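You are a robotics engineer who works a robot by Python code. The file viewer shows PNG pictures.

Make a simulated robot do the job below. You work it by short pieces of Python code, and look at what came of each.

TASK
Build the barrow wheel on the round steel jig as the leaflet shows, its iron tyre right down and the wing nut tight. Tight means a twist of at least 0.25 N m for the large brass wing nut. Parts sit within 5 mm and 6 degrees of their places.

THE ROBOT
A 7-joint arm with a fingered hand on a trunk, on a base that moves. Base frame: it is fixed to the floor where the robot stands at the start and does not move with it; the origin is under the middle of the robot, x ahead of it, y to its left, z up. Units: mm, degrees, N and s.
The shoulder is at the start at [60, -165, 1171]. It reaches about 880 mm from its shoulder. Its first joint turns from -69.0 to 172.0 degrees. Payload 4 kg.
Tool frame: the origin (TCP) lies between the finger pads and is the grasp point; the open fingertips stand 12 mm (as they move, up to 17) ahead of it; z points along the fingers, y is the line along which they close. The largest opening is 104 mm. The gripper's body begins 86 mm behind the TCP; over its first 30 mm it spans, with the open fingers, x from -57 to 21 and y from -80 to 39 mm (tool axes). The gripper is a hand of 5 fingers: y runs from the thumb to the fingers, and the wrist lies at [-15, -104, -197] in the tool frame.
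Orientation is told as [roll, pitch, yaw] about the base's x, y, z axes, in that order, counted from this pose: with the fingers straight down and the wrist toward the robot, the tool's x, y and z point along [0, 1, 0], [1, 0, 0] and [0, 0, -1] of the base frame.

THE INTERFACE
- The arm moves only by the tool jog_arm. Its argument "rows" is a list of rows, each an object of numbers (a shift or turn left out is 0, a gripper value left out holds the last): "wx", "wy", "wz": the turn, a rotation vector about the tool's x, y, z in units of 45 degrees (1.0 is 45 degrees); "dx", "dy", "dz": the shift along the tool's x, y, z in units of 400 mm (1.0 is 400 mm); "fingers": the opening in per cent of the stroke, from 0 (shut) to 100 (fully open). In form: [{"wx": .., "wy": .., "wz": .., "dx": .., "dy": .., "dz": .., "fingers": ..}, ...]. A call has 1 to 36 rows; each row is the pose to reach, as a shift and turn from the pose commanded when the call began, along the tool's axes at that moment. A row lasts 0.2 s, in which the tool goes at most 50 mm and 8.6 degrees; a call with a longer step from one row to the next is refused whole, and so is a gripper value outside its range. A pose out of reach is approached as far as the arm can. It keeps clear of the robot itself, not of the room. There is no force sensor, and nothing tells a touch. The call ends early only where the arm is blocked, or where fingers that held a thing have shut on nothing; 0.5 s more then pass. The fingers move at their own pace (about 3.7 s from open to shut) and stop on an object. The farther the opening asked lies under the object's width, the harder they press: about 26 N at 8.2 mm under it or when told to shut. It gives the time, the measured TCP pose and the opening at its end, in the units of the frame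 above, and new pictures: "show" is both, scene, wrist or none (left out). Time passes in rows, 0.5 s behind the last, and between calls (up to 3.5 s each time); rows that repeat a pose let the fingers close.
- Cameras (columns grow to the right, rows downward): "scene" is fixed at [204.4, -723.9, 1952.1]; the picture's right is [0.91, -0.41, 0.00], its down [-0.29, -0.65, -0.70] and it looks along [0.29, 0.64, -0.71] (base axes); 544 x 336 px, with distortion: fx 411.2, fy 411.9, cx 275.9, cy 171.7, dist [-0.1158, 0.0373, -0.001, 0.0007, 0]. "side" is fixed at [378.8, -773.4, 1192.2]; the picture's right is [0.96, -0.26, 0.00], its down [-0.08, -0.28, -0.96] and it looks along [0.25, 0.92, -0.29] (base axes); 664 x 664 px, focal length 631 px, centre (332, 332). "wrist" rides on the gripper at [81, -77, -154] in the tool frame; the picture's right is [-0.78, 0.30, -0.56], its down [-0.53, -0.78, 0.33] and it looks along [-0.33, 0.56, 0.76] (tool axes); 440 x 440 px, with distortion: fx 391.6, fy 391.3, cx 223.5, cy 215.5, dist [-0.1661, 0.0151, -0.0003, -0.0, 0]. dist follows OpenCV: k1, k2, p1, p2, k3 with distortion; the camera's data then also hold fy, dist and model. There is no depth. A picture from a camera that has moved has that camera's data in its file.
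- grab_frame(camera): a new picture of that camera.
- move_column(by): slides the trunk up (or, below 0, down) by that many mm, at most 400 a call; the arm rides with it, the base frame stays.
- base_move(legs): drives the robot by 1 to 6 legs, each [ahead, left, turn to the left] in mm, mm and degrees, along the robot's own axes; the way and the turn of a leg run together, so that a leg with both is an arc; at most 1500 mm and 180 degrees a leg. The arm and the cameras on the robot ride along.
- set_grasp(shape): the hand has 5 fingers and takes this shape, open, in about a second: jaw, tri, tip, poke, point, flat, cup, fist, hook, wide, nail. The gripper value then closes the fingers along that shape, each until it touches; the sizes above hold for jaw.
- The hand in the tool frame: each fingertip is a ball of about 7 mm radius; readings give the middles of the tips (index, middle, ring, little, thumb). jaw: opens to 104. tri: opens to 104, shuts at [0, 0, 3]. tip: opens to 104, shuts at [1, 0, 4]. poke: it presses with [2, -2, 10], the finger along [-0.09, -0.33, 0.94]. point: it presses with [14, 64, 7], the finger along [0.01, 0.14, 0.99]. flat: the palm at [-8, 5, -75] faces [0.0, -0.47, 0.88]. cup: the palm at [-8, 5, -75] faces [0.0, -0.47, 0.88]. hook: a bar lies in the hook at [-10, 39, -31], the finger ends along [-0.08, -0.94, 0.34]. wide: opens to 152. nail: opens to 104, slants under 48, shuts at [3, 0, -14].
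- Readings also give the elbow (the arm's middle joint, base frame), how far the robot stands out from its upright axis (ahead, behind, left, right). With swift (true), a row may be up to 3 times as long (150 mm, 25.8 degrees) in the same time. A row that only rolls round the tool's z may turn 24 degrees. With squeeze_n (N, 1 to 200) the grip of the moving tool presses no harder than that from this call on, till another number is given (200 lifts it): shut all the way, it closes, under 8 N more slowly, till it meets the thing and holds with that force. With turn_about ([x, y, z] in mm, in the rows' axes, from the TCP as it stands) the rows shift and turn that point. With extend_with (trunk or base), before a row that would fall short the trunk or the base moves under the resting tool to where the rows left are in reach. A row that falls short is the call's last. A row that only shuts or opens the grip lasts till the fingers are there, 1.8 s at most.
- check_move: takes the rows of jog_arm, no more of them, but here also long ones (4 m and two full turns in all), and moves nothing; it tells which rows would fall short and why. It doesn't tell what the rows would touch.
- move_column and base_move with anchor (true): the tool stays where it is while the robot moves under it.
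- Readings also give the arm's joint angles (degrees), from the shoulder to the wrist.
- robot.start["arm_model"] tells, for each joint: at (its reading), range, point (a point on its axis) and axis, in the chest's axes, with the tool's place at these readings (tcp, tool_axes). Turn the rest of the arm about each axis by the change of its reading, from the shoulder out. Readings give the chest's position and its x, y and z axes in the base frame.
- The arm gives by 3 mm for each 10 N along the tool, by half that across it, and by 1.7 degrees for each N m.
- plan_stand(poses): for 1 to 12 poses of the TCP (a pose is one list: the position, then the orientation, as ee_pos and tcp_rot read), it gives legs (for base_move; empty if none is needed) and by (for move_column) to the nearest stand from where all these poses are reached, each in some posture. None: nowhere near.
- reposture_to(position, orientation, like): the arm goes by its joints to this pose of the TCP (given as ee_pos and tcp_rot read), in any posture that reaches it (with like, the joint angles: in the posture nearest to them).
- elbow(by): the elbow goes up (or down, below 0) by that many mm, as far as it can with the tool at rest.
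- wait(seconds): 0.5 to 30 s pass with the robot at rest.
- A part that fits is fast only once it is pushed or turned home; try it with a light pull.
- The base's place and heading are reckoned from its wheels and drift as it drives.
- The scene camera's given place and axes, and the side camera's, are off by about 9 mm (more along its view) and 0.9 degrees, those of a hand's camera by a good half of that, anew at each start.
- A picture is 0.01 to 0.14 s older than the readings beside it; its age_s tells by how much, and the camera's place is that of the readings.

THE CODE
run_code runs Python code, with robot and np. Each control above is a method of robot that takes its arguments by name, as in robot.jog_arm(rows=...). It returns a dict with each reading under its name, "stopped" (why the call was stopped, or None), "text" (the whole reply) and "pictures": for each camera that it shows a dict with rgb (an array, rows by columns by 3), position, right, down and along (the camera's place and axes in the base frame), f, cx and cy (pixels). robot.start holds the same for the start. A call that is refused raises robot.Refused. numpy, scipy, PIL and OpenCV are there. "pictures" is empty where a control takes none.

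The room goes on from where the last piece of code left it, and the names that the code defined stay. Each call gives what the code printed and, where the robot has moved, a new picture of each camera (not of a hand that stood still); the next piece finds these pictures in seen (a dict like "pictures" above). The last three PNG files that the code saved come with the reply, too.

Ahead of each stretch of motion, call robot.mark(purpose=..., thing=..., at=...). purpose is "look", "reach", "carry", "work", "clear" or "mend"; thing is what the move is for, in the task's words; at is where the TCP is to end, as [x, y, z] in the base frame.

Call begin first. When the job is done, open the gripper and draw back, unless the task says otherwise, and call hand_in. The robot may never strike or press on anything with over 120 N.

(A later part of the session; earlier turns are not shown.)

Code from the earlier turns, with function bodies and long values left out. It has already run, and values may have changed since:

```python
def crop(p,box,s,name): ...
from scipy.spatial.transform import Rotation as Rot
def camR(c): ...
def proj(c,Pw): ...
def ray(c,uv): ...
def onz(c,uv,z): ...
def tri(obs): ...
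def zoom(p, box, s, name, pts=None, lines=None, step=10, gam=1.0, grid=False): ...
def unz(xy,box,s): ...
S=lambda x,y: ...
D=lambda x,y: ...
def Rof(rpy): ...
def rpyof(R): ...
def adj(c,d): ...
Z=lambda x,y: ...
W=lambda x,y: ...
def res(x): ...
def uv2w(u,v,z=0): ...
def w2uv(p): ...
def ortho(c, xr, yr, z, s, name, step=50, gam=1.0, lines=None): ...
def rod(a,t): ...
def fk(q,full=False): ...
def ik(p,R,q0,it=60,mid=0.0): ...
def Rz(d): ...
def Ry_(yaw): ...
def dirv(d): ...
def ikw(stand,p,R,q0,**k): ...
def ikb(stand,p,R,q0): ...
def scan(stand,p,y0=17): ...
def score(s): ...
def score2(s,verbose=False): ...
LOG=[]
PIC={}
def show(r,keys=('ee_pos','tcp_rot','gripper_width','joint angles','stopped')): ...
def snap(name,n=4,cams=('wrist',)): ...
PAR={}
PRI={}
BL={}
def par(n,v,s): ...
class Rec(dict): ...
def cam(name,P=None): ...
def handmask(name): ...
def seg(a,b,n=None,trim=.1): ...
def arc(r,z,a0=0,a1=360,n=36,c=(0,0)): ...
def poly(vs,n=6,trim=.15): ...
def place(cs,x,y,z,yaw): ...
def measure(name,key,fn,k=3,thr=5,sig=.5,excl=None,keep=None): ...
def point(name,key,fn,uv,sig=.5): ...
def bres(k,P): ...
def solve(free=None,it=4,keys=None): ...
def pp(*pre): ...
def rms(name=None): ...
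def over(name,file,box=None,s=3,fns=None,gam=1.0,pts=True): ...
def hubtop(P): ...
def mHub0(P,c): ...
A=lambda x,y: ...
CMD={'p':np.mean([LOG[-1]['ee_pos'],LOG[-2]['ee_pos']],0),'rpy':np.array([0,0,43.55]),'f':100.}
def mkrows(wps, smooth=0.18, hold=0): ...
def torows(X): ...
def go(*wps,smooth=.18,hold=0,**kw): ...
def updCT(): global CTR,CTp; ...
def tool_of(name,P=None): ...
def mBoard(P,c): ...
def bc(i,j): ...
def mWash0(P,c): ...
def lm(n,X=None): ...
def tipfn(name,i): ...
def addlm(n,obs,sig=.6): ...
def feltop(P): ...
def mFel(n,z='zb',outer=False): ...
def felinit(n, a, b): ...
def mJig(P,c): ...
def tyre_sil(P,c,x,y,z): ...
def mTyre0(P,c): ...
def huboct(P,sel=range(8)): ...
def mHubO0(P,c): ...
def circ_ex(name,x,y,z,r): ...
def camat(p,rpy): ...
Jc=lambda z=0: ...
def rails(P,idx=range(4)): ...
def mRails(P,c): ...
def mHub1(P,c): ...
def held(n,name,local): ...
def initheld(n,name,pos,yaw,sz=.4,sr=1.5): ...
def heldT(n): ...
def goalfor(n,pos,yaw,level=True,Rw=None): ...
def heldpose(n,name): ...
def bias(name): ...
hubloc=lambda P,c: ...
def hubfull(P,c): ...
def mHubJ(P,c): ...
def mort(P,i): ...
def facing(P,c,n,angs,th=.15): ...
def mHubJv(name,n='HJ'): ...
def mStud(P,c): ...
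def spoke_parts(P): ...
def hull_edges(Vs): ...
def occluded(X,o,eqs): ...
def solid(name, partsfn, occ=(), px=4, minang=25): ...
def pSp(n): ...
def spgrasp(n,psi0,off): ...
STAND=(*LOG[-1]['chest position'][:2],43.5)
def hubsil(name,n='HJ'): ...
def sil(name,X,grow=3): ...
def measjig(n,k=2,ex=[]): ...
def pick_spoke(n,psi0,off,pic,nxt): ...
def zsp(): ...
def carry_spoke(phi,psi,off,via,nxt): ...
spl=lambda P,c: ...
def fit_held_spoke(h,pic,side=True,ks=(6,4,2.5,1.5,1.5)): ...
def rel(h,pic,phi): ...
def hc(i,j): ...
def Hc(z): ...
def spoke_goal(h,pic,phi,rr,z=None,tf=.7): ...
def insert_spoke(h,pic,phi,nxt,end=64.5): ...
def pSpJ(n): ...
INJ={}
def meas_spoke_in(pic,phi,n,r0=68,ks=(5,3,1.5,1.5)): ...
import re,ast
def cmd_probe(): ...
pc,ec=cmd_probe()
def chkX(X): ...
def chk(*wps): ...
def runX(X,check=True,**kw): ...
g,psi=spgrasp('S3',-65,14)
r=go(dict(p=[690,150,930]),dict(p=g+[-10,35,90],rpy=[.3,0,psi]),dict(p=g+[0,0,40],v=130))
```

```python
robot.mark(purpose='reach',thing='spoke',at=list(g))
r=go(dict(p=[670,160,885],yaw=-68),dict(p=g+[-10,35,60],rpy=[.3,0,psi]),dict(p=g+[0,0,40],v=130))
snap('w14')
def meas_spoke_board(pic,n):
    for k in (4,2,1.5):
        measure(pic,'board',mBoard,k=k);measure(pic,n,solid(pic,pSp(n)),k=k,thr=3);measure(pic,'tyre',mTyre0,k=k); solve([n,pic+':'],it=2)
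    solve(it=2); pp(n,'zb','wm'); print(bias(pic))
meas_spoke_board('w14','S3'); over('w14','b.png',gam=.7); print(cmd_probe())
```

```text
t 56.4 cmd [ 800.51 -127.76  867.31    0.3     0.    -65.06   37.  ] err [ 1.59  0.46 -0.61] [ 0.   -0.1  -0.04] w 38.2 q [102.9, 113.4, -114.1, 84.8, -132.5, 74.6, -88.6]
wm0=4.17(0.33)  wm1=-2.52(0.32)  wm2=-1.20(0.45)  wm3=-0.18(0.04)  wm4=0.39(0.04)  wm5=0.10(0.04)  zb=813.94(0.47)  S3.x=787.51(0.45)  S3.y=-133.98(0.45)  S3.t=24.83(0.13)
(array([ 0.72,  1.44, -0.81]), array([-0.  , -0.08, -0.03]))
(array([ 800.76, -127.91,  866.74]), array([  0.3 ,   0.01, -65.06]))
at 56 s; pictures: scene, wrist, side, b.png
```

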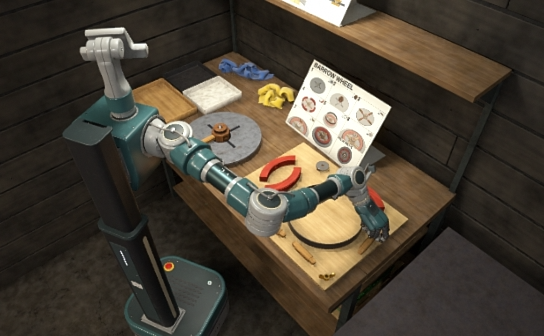

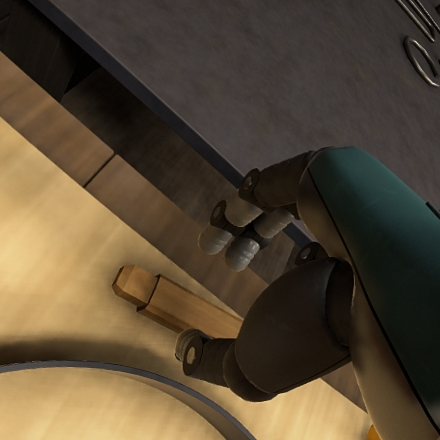

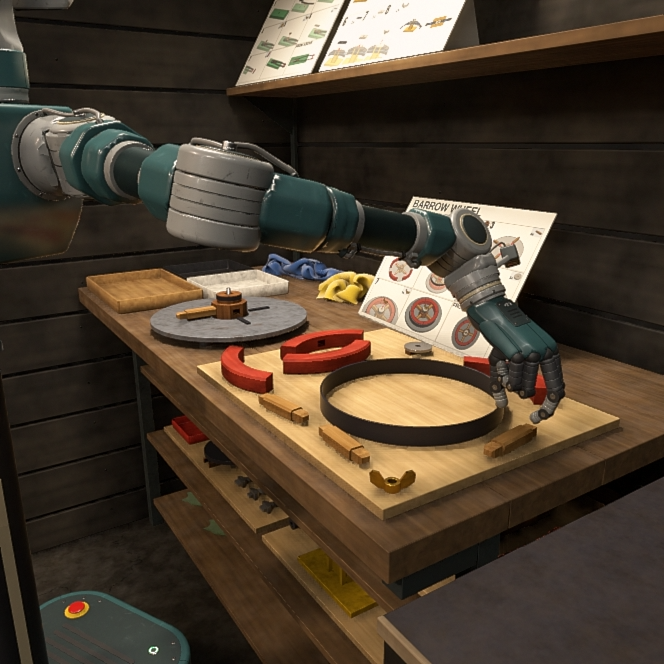

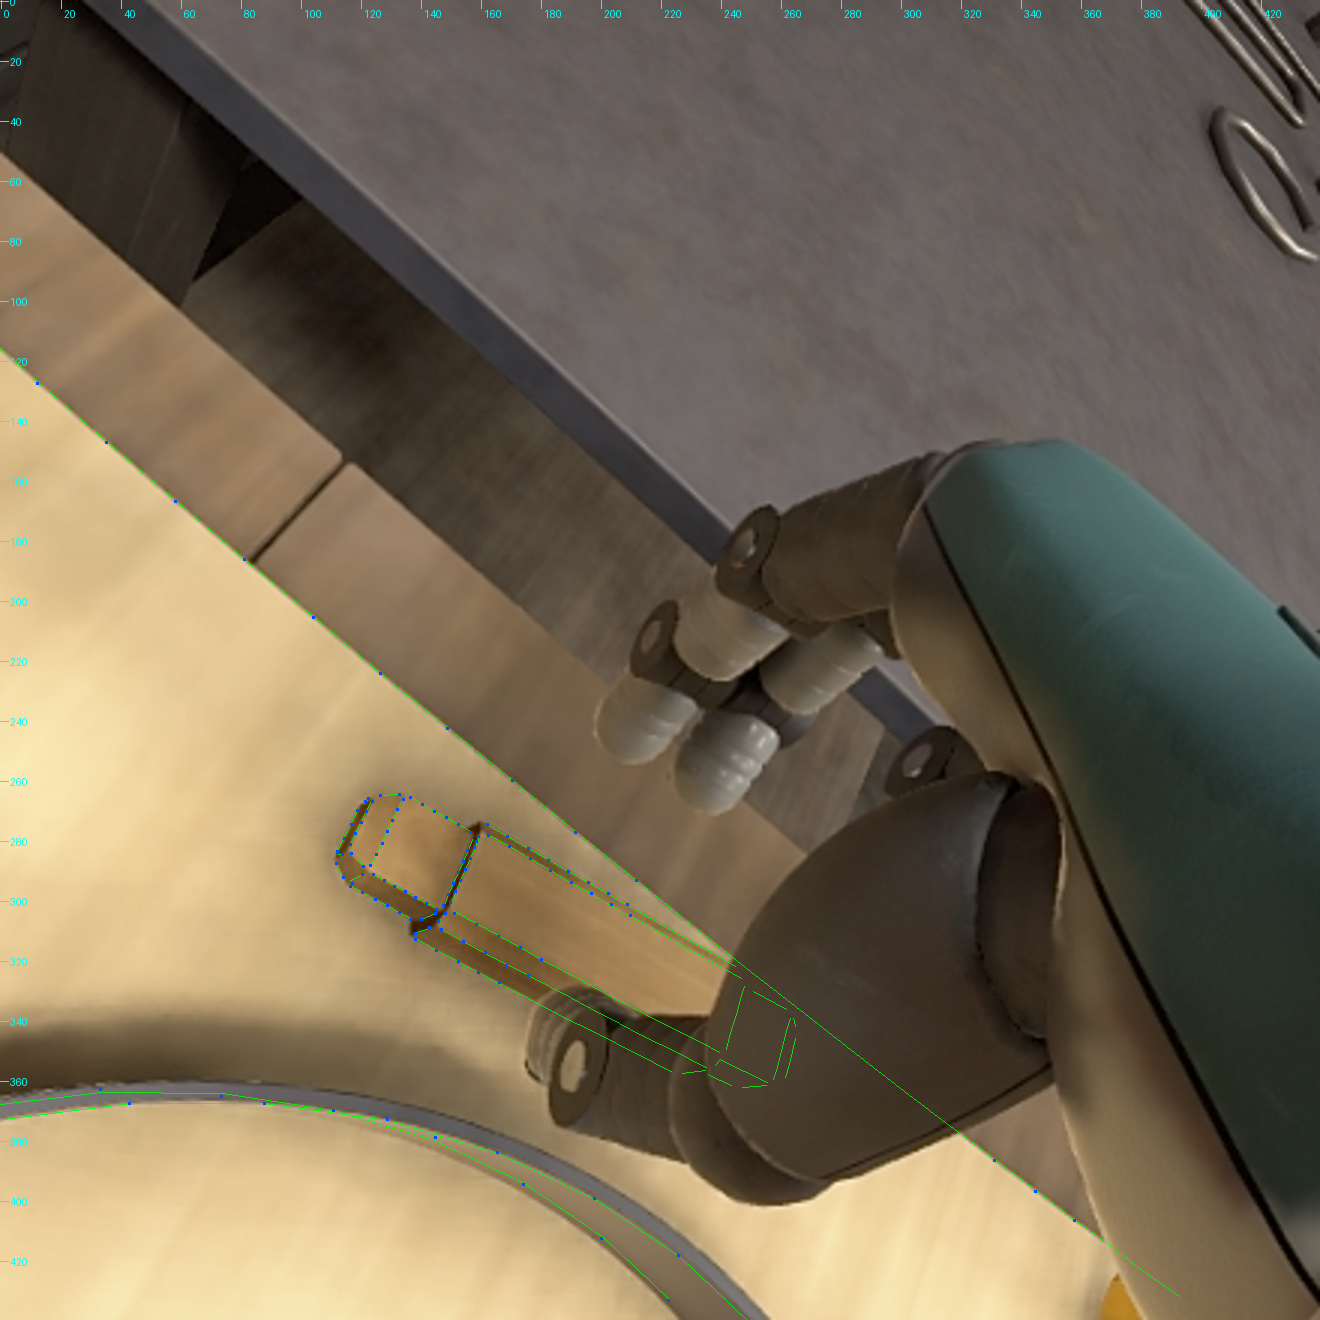

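```python
def pick_spoke(n,psi0,off,pic,nxt):
    g,psi=spgrasp(n,psi0,off); bp,be=bias(pic); g[2]=PAR['zb']+12.8; g=g-bp-1.0*dirv(psi)
    robot.mark(purpose='reach',thing='spoke',at=list(g))
    r=go(dict(p=g+[0,0,20],rpy=np.array([0,0,psi])-be*.7,v=70,f=32),dict(p=g,v=45),dict(t=.3),dict(f=8),hold=2,smooth=.15)
    print(r['fingertips']); snap(nxt); return r
def carry_wps(phi,psi,off,via):
    pre=Jc(zsp()+3.7+4)+(94+abs(off))*dirv(phi)
    return [dict(z=872,v=120),*via,dict(p=pre+[0,0,32]+10*dirv(phi),yaw=psi),dict(p=pre,v=60)]
def carry_spoke(phi,psi,off,via,nxt):
    w=carry_wps(phi,psi,off,via)
    robot.mark(purpose='carry',thing='spoke',at=list(w[-1]['p']))
    r=go(*w); snap(nxt,cams=('wrist','side')); return r
def look_pre(h,n,picg,pic,phi):
    initheld(h,picg,[PAR[n+'.x'],PAR[n+'.y'],PAR['zb']+9.4],PAR[n+'.t'],sz=.5,sr=2.5)
    fit_held_spoke(h,pic,side=False); pp(h)
    ex=[sil(pic,held(h,pic,spl)(PAR,None))]+[sil(pic,pSpJ(m)(PAR,None)) for m in INJ.values()]
    for k in (5,3,1.5): measjig(pic,k,ex); solve([pic+':'],it=3)
    solve(it=2); pp(h,'wm','zj','J.','HJ',pic+':'); print(bias(pic),rel(h,pic,phi))
    over(pic,'a.png',gam=.7)
    over(pic+'_side','b.png',(170,270,300,340),10,fns=[solid(pic+'_side',held(h,pic,spl)),mHubJv(pic+'_side'),mRails],gam=.7)
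r=pick_spoke('S3',-65,14,'w14','w15'); phi=PAR['HJ.t']
if 15<r['gripper_width']<26:
    r=carry_spoke(phi,phi-90,14,[dict(p=[790,-40,885]),dict(p=[735,330,885],yaw=-68)],'w16'); look_pre('h3','S3','w15','w16',phi)
```

```text
t 60.3 cmd [ 799.08 -128.63  827.55    0.      0.06  -65.15    8.  ] err [1.52 0.73 0.25] [-0.    0.14  0.15] w 20.5 q [101.8, 111.3, -120.3, 82.3, -131.4, 69.1, -84.6]
[[7.9, 16.7, 2.8], [-8.5, 17.6, 2.9], [-25.0, -4.5, -66.5], [-37.7, -5.3, -69.9], [-0.5, -13.9, 0.8]]
t 66.8 cmd [630.4  611.25 847.02   0.     0.06 -73.82   8.  ] err [ 0.2  -0.15  0.18] [-0.1   0.34  0.22] w 18.9 q [89.6, 10.7, -114.3, 60.7, -87.1, 104.2, -14.3]
h3.x=2.60(0.26)  h3.y=-14.36(0.15)  h3.z=-6.05(0.42)  h3.rx=0.22(0.44)  h3.ry=-0.37(0.49)  h3.rz=88.87(0.33)
wm0=4.07(0.32)  wm1=-2.52(0.31)  wm2=-1.35(0.42)  wm3=-0.17(0.04)  wm4=0.39(0.04)  wm5=0.09(0.04)  J.x=526.61(0.29)  J.y=581.26(0.32)  J.t=16.09(0.04)  zj=825.16(0.45)  HJ.x=526.53(0.29)  HJ.y=581.15(0.32)  HJ.z=804.67(0.45)  HJ.t=16.21(0.10)  h3.x=2.53(0.39)  h3.y=-14.20(0.35)  h3.z=-5.99(0.44)  h3.rx=0.24(0.47)  h3.ry=-0.40(0.55)  h3.rz=88.90(0.36)  w16:0=-0.21(0.30)  w16:1=-0.66(0.31)  w16:2=-0.19(0.28)  w16:3=0.05(0.06)  w16:4=-0.02(0.07)  w16:5=-0.03(0.07)
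(array([ 0.73,  1.66, -0.3 ]), array([-0.11,  0.41,  0.25])) (array([95.1 , -1.2 , 15.58]), array([ 0.7 , -0.29, -0.85]))
at 67 s; pictures: scene, wrist, side, a.png, b.png
```

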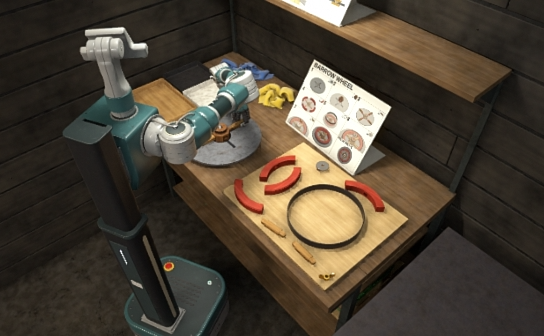

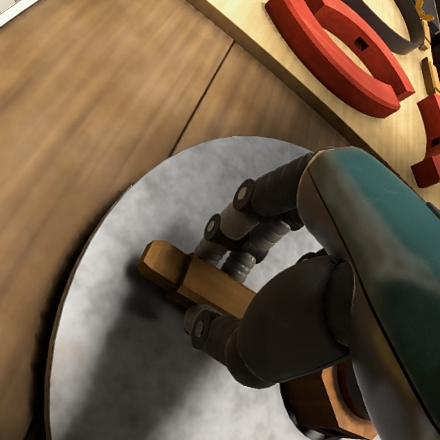

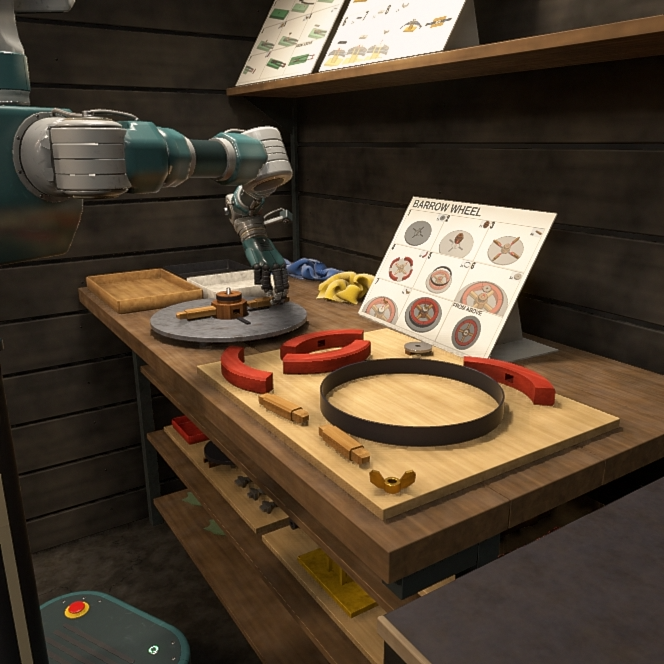

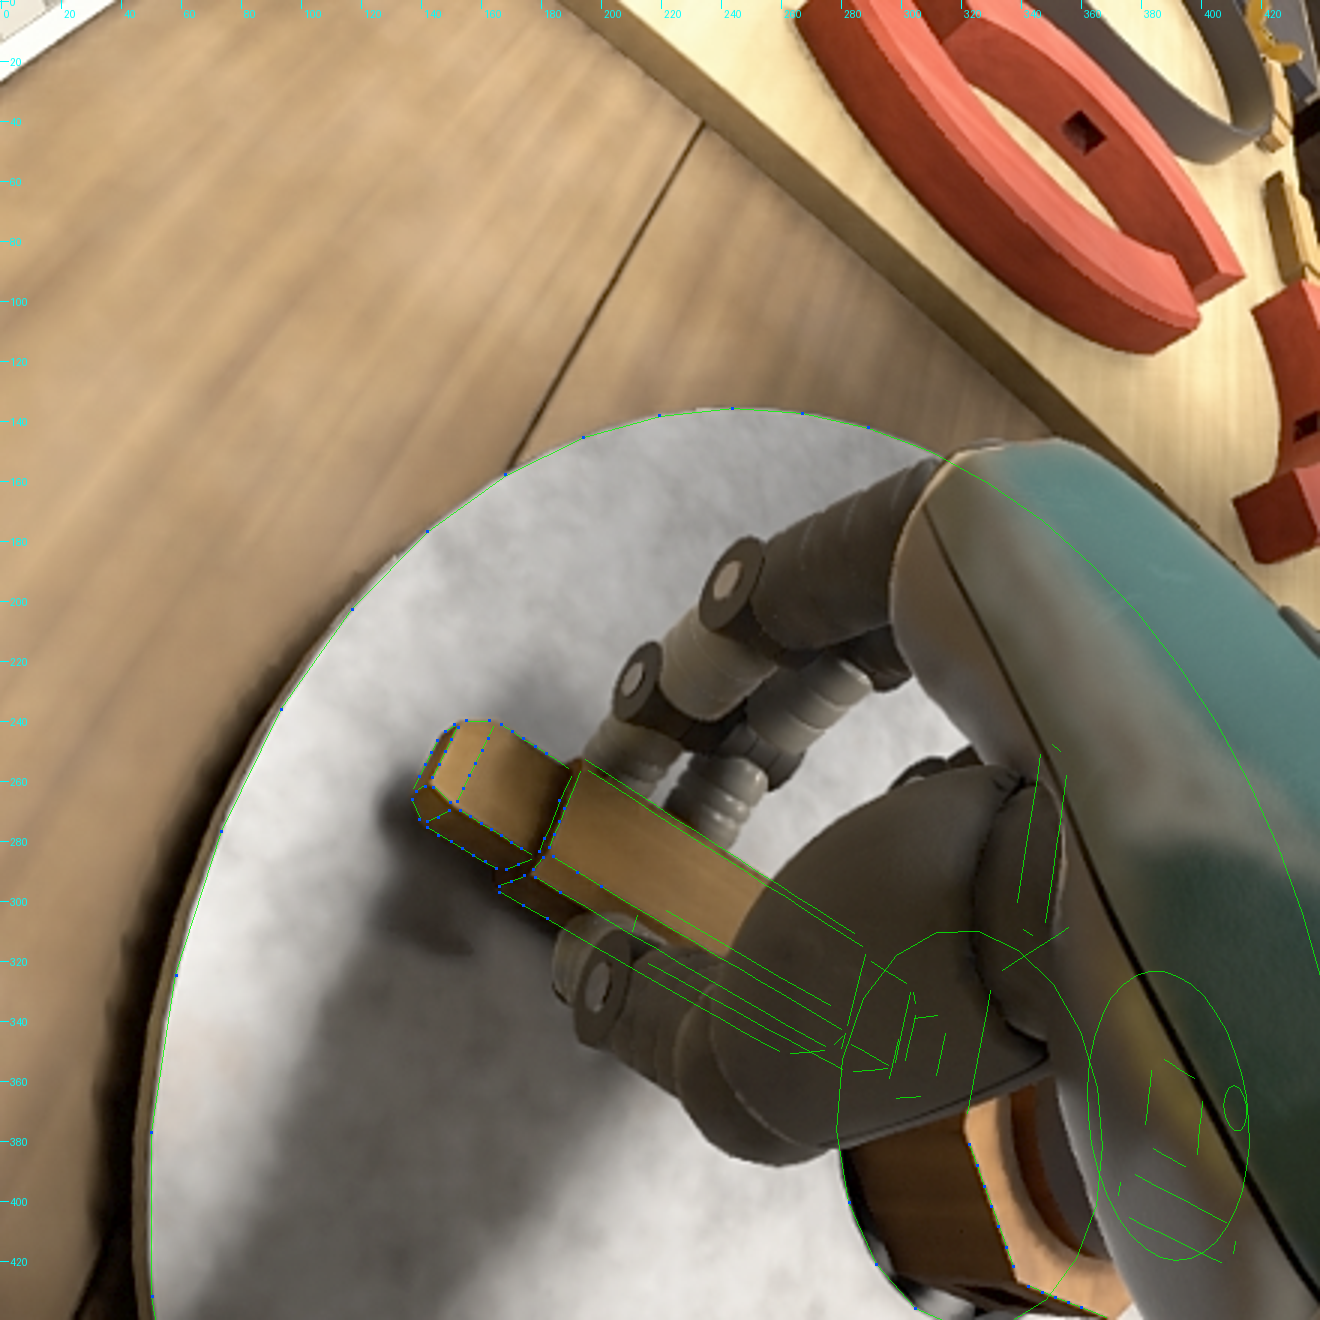

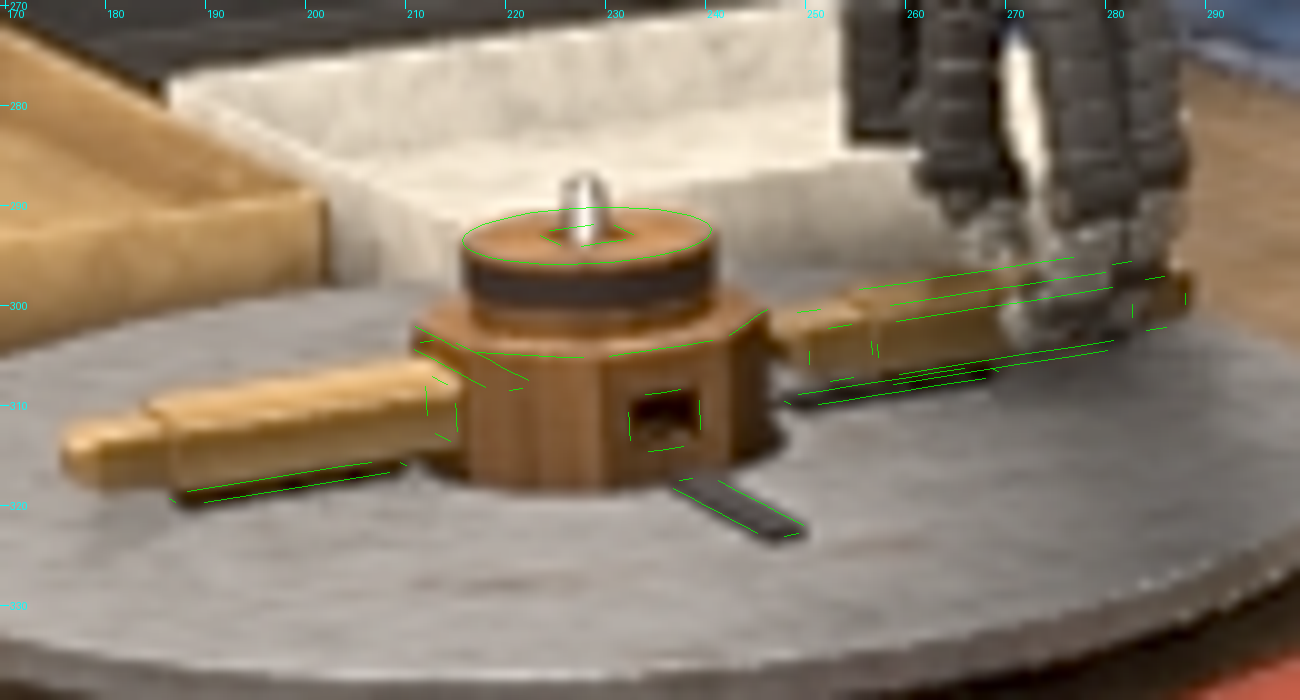

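```python
def refine_side(h,pic):
    PRI[h+'.z']=(-4.5,1.0)
    p,R=tool_of(pic); tp=np.array(PIC[pic]['state']['fingertips'])[[0,1,4]]@R.T+p
    ex=[hubsil(pic+'_side'),sil(pic+'_side',np.r_[tp,tp+[0,0,40]],5)]
    for i in range(2):
        measure(pic+'_side',h,solid(pic+'_side',held(h,pic,spl),minang=25,px=2),k=1,thr=6,sig=.4,excl=ex); solve([h,pic+':'],it=3)
    pp(h)
refine_side('h3','w16'); print(rel('h3','w16',phi))
r=insert_spoke('h3','w16',phi,'w17',end=65); meas_spoke_in('w17',phi,'Kb'); print(rel('h3','w17',phi))
over('w17','a.png',gam=.7)
over('w17_side','b.png',(170,270,300,340),10,fns=[solid('w17_side',pSpJ('Ka')),solid('w17_side',pSpJ('Kb')),mHubJv('w17_side')],gam=.7)
```

```text
h3.x=2.25(0.20)  h3.y=-13.98(0.12)  h3.z=-5.21(0.23)  h3.rx=0.16(0.41)  h3.ry=-0.32(0.29)  h3.rz=88.94(0.25)
(array([95.34, -0.91, 16.4 ]), array([ 0.62, -0.21, -0.82]))
t 70.0 cmd [600.92 603.91 844.87  -0.12  -0.51 -73.     8.  ] err [2.98 0.89 1.03] [0.22 0.11 0.1 ] w 18.9 q [89.9, 11.3, -113.9, 67.3, -86.4, 104.8, -8.8]
[[7.6, 17.0, 2.3], [-9.3, 15.6, 3.5], [-25.0, -4.5, -66.5], [-37.7, -5.3, -69.9], [1.3, -14.4, 2.3]]
Kb.r=67.39(0.15)  Kb.l=0.10(0.38)  Kb.t=15.47(0.22)  Kb.z=14.18(0.32)
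(array([3.06, 1.98, 0.07]), array([ 0.18,  0.28, -0.02]))
(array([67.32, -0.29, 14.57]), array([-0.08, -0.38, -0.26]))
at 70 s; pictures: scene, wrist, side, a.png, b.png
```

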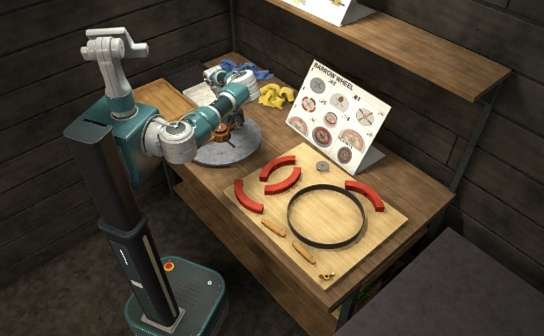

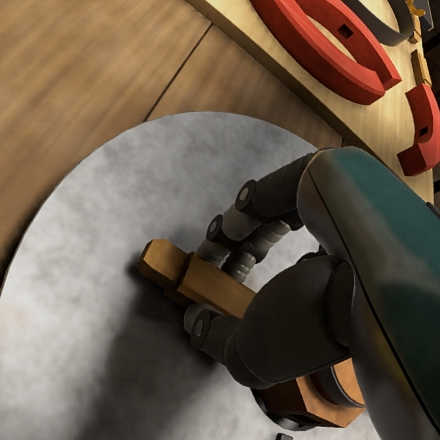

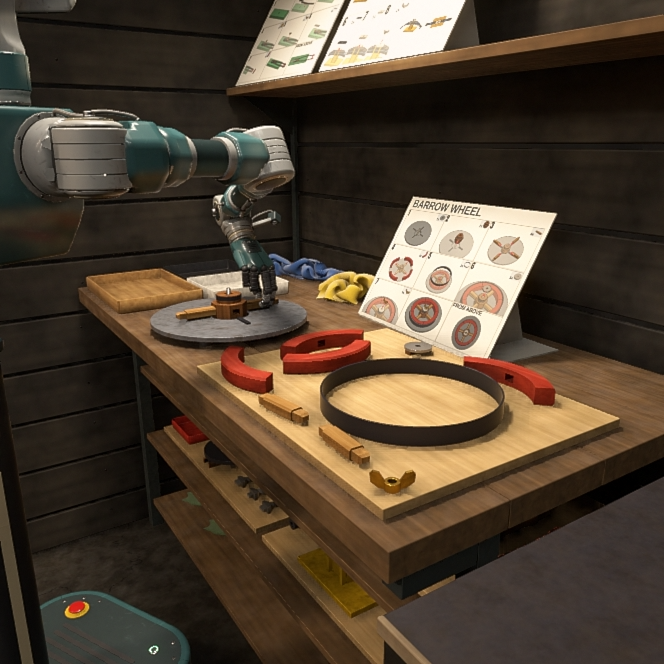

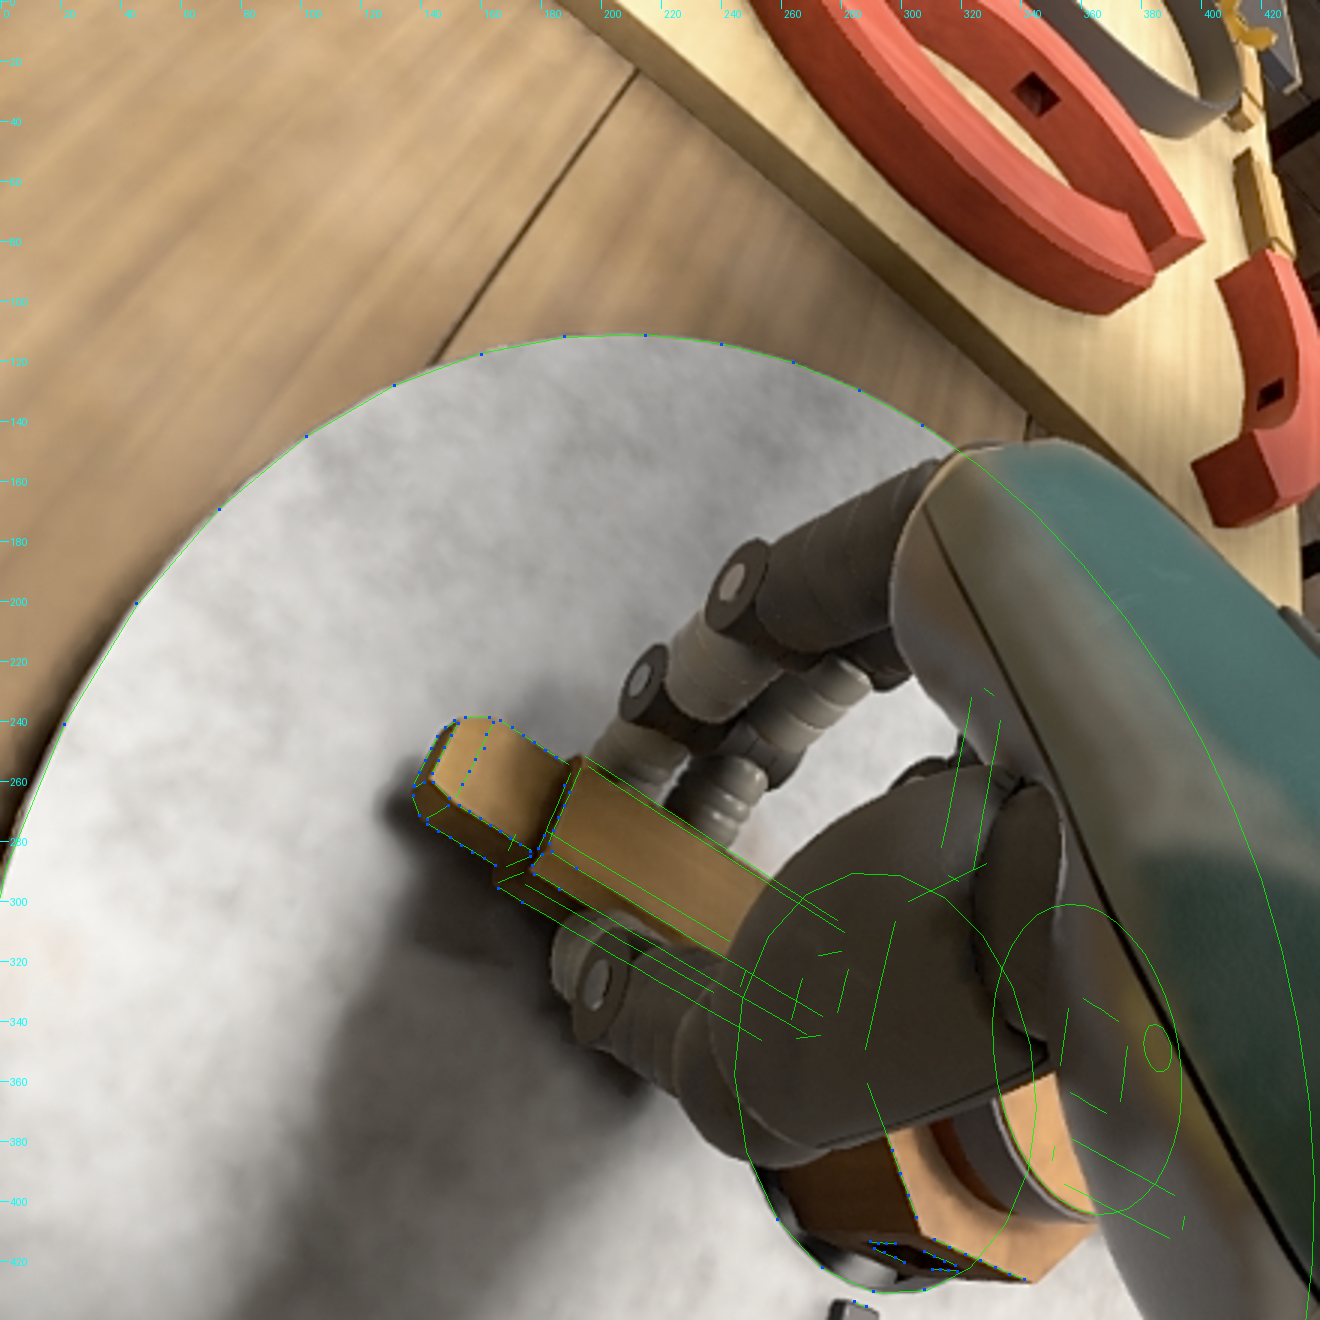

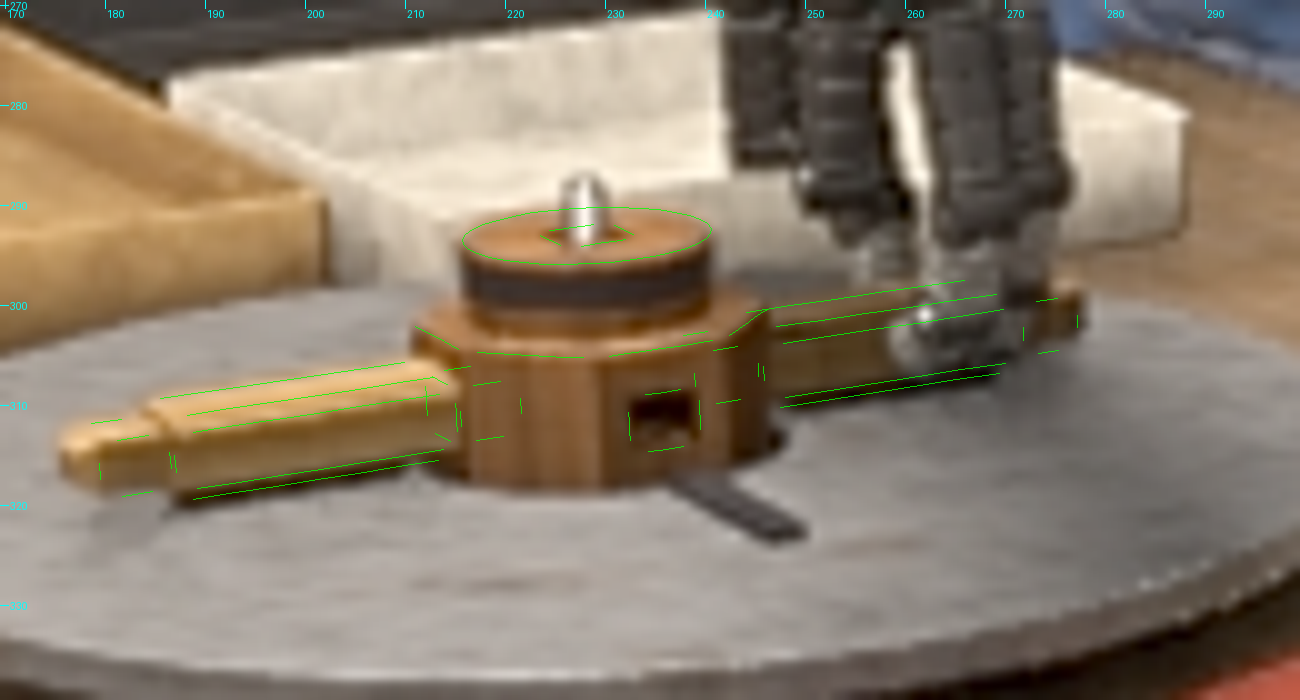

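```python
del BL[('w17','hub')]
rel_w=[dict(f=32,fv=60,d=1.5*dirv(phi)),dict(t=.5),dict(z=880,v=120)]
for n,off in [('S2',14),('S2',-14),('S1',-14),('S1',14)]:
    g,psi=spgrasp(n,20,off)
    for via in ([dict(p=[690,380,895],yaw=-50,f=35),dict(p=[680,120,895],yaw=-15)],[dict(p=[680,400,895],yaw=-35,f=35),dict(p=[660,150,895],yaw=10)]):
        print(n,off,chkX(mkrows(rel_w+via+[dict(p=g+[10,15,62],rpy=[0,0,psi]),dict(p=g,v=60)]))[1][:200])
    print(ikb((*STAND,1171),g,Ry_(psi),[70,110,-95,120,-120,50,-120]))
```

```text
S2 14 every row is in reach
S2 14 every row is in reach
(array([  57.92,  138.79, -122.04,  114.55, -125.43,   -5.72, -143.76]), np.float64(0.04285410044364038))
S2 -14 every row is in reach
S2 -14 every row is in reach
(array([ -11.46,  118.12, -101.32,  109.05,  -80.94,  -54.71, -157.39]), np.float64(0.08830237198988795))
S1 -14 every row is in reach
S1 -14 every row is in reach
(array([  64.93,  142.  , -123.33,  131.02, -159.  ,    7.06, -122.72]), np.float64(4.179570610298075))
S1 14 every row is in reach
S1 14 every row is in reach
(array([  67.41,  142.  , -124.36,  135.3 , -159.  ,   12.68, -123.46]), np.float64(8.777505118827312))
at 70 s; pictures: scene, wrist, side
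```

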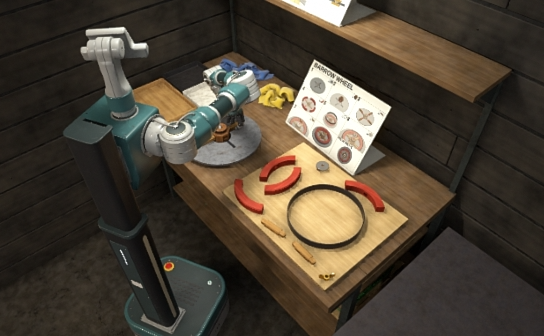

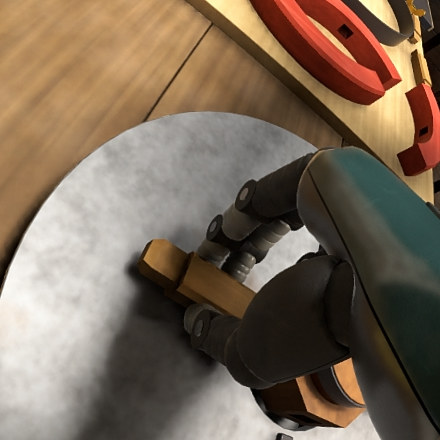

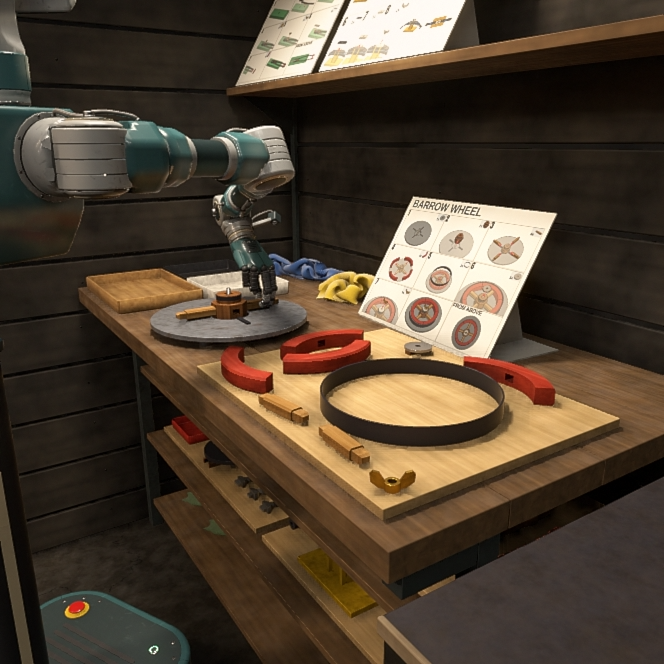

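```python
def release_spoke(phi,nxt):
    robot.mark(purpose='clear',thing='spoke',at=[CMD['p'][0],CMD['p'][1],880])
    r=go(dict(f=30,fv=60,d=1.5*dirv(phi)),dict(t=.5),dict(z=880,v=120),smooth=.12); snap(nxt,cams=('wrist','side'))
release_spoke(phi,'w18')
g,psi=spgrasp('S2',20,-14)
robot.mark(purpose='reach',thing='spoke',at=list(g))
r=go(dict(p=[680,400,895],yaw=-45,f=32),dict(p=[665,130,895],yaw=-5),dict(p=g+[8,15,62],rpy=[0,0,psi]),dict(p=g+[0,0,38],v=100))
snap('w19',cams=('wrist','side')); meas_spoke_board('w19','S2'); over('w19','b.png',gam=.7)
zoom(PIC['w19_side'],(270,340,420,480),7,'a.png',gam=.6)
```

```text
t 72.9 cmd [602.36 604.33 880.    -0.12  -0.51 -73.    30.  ] err [ 0.14 -0.93  1.  ] [-0.08  0.21 -0.1 ] w 31.7 q [93.1, 12.4, -112.4, 69.5, -84.7, 107.7, -8.6]
t 78.2 cmd [583.06 -90.98 865.3    0.     0.    14.66  32.  ] err [ 0.64 -1.82 -0.4 ] [-0.1   0.1  -0.06] w 34.0 q [31.7, 135.2, -115.3, 113.0, -107.3, -25.0, -149.5]
wm0=4.03(0.30)  wm1=-2.64(0.29)  wm2=-1.36(0.40)  wm3=-0.17(0.03)  wm4=0.40(0.04)  wm5=0.07(0.03)  zb=814.13(0.42)  S2.x=579.71(0.33)  S2.y=-78.22(0.35)  S2.t=104.78(0.09)
(array([-1.26, -2.98,  0.32]), array([-0.1 ,  0.08, -0.01]))
at 78 s; pictures: scene, wrist, side, b.png, a.png
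```

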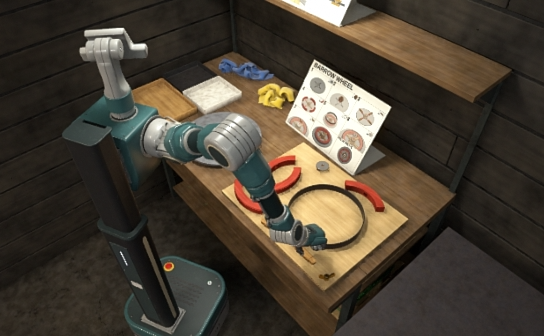

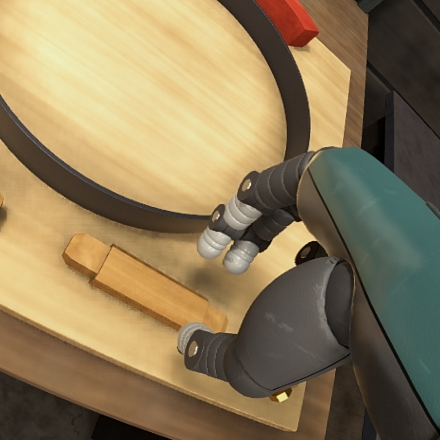

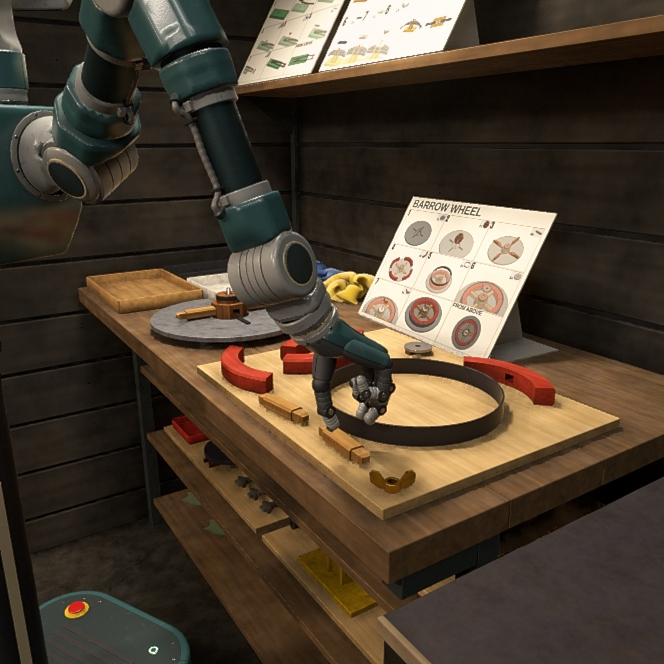

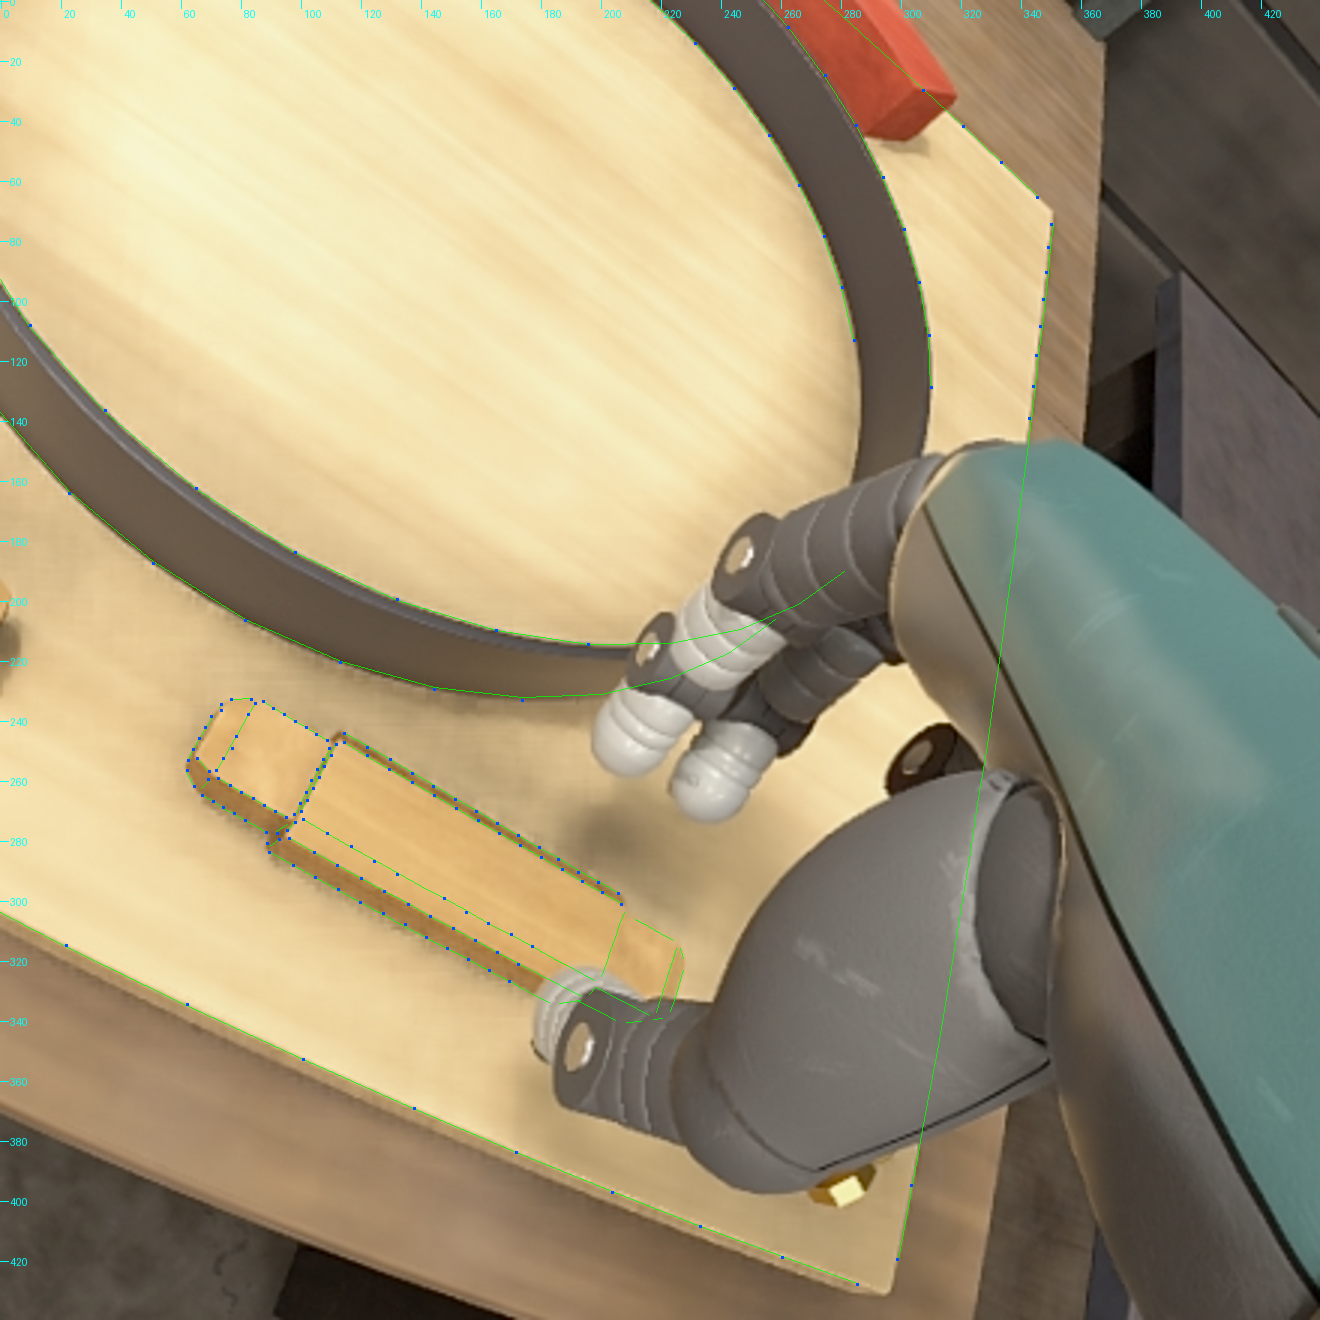

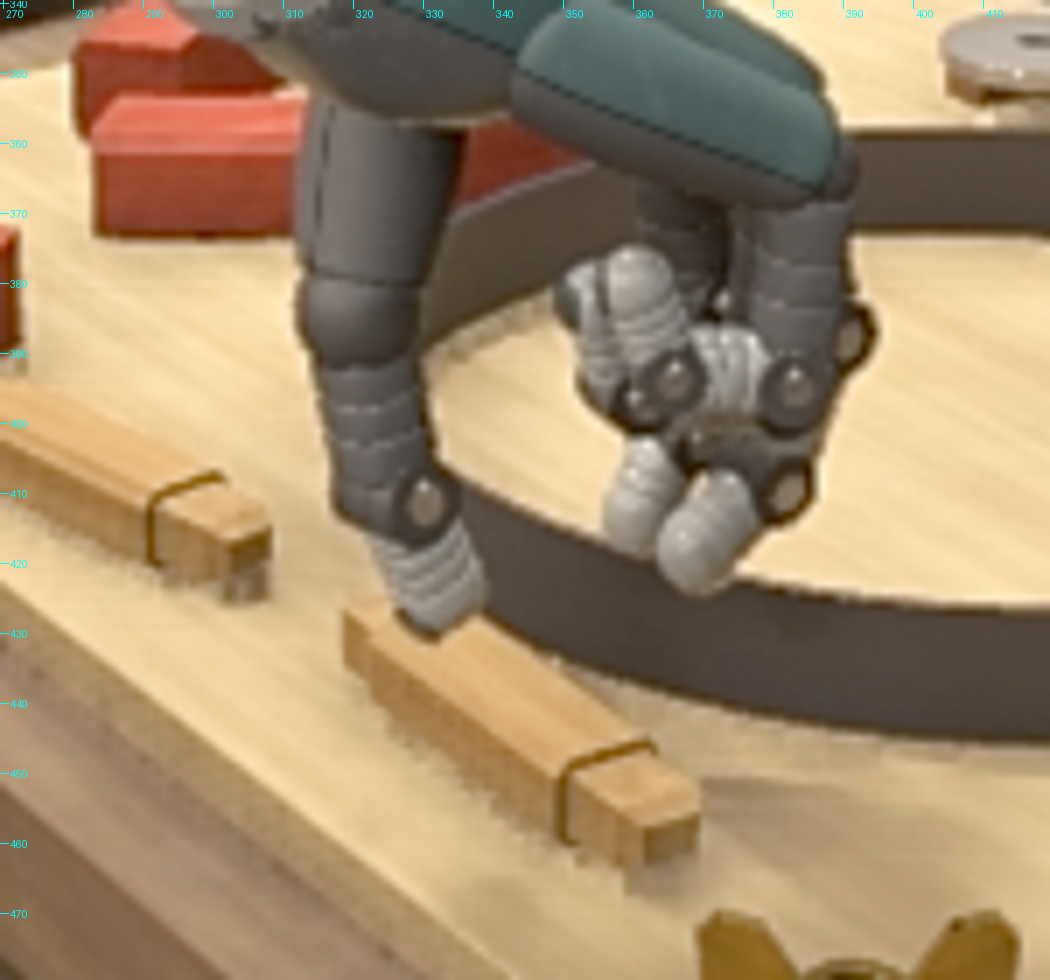

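```python
def look_pre(h,n,picg,pic,phi):
    initheld(h,picg,[PAR[n+'.x'],PAR[n+'.y'],PAR['zb']+9.4],PAR[n+'.t'],sz=.5,sr=2.5); print('z from grip picture',PAR[h+'.z']); par(h+'.z',(PAR[h+'.z']-3.7)/2,.6)
    fit_held_spoke(h,pic,side=False); pp(h)
    ex=[sil(pic,held(h,pic,spl)(PAR,None))]+[sil(pic,pSpJ(m)(PAR,None)) for m in INJ.values()]
    for k in (5,3,1.5): measjig(pic,k,ex); solve([pic+':'],it=3)
    solve(it=2); pp(h,'wm','zj','J.','HJ',pic+':'); print(bias(pic),rel(h,pic,phi))
    over(pic,'a.png',gam=.7)
    over(pic+'_side','b.png',(170,270,300,340),10,fns=[solid(pic+'_side',held(h,pic,spl)),mHubJv(pic+'_side'),mRails],gam=.7)
r=pick_spoke('S2',20,-14,'w19','w20'); phi=PAR['HJ.t']-90
if 15<r['gripper_width']<26:
    r=carry_spoke(phi,phi+90,-14,[dict(p=[610,0,888]),dict(p=[640,150,888],yaw=10),dict(p=[610,340,885])],'w21'); look_pre('h2','S2','w20','w21',phi)
```

```text
t 83.2 cmd [583.57 -89.03 826.61   0.07  -0.06  14.79   8.  ] err [-0.17  0.83  0.49] [-0.17  0.16 -0.19] w 19.6 q [39.9, 131.1, -120.1, 111.1, -101.3, -21.8, -158.7]
[[9.6, 16.9, 3.1], [-8.7, 16.2, 3.4], [-24.3, -4.8, -65.4], [-37.7, -5.8, -70.5], [1.7, -14.2, 2.2]]
t 89.3 cmd [556.83 477.38 847.27   0.07  -0.06  16.22   8.  ] err [-0.43  2.12  1.43] [ 0.23 -0.04  0.08] w 19.5 q [82.5, 50.2, -108.8, 131.8, -144.6, 91.1, -63.4]
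z from grip picture -3.362765378853677
h2.x=-0.11(0.22)  h2.y=14.14(0.08)  h2.z=-3.31(0.46)  h2.rx=-4.36(0.40)  h2.ry=0.22(0.46)  h2.rz=90.79(0.25)
wm0=3.93(0.28)  wm1=-2.31(0.26)  wm2=-1.42(0.37)  wm3=-0.15(0.03)  wm4=0.41(0.04)  wm5=0.08(0.03)  J.x=526.55(0.24)  J.y=581.22(0.25)  J.t=16.09(0.04)  zj=825.21(0.40)  HJ.x=526.37(0.24)  HJ.y=581.34(0.25)  HJ.z=804.73(0.42)  HJ.t=16.20(0.10)  h2.x=-0.42(0.32)  h2.y=14.08(0.25)  h2.z=-3.35(0.49)  h2.rx=-4.38(0.41)  h2.ry=0.26(0.50)  h2.rz=90.71(0.26)  w21:0=0.11(0.27)  w21:1=0.80(0.27)  w21:2=0.27(0.25)  w21:3=-0.02(0.06)  w21:4=0.00(0.06)  w21:5=0.01(0.07)
(array([-1.18,  1.34,  0.75]), array([ 0.15, -0.  ,  0.1 ])) (array([92.62, -0.99, 19.51]), array([-4.44,  0.04,  0.81]))
at 89 s; pictures: scene, wrist, side, a.png, b.png
```

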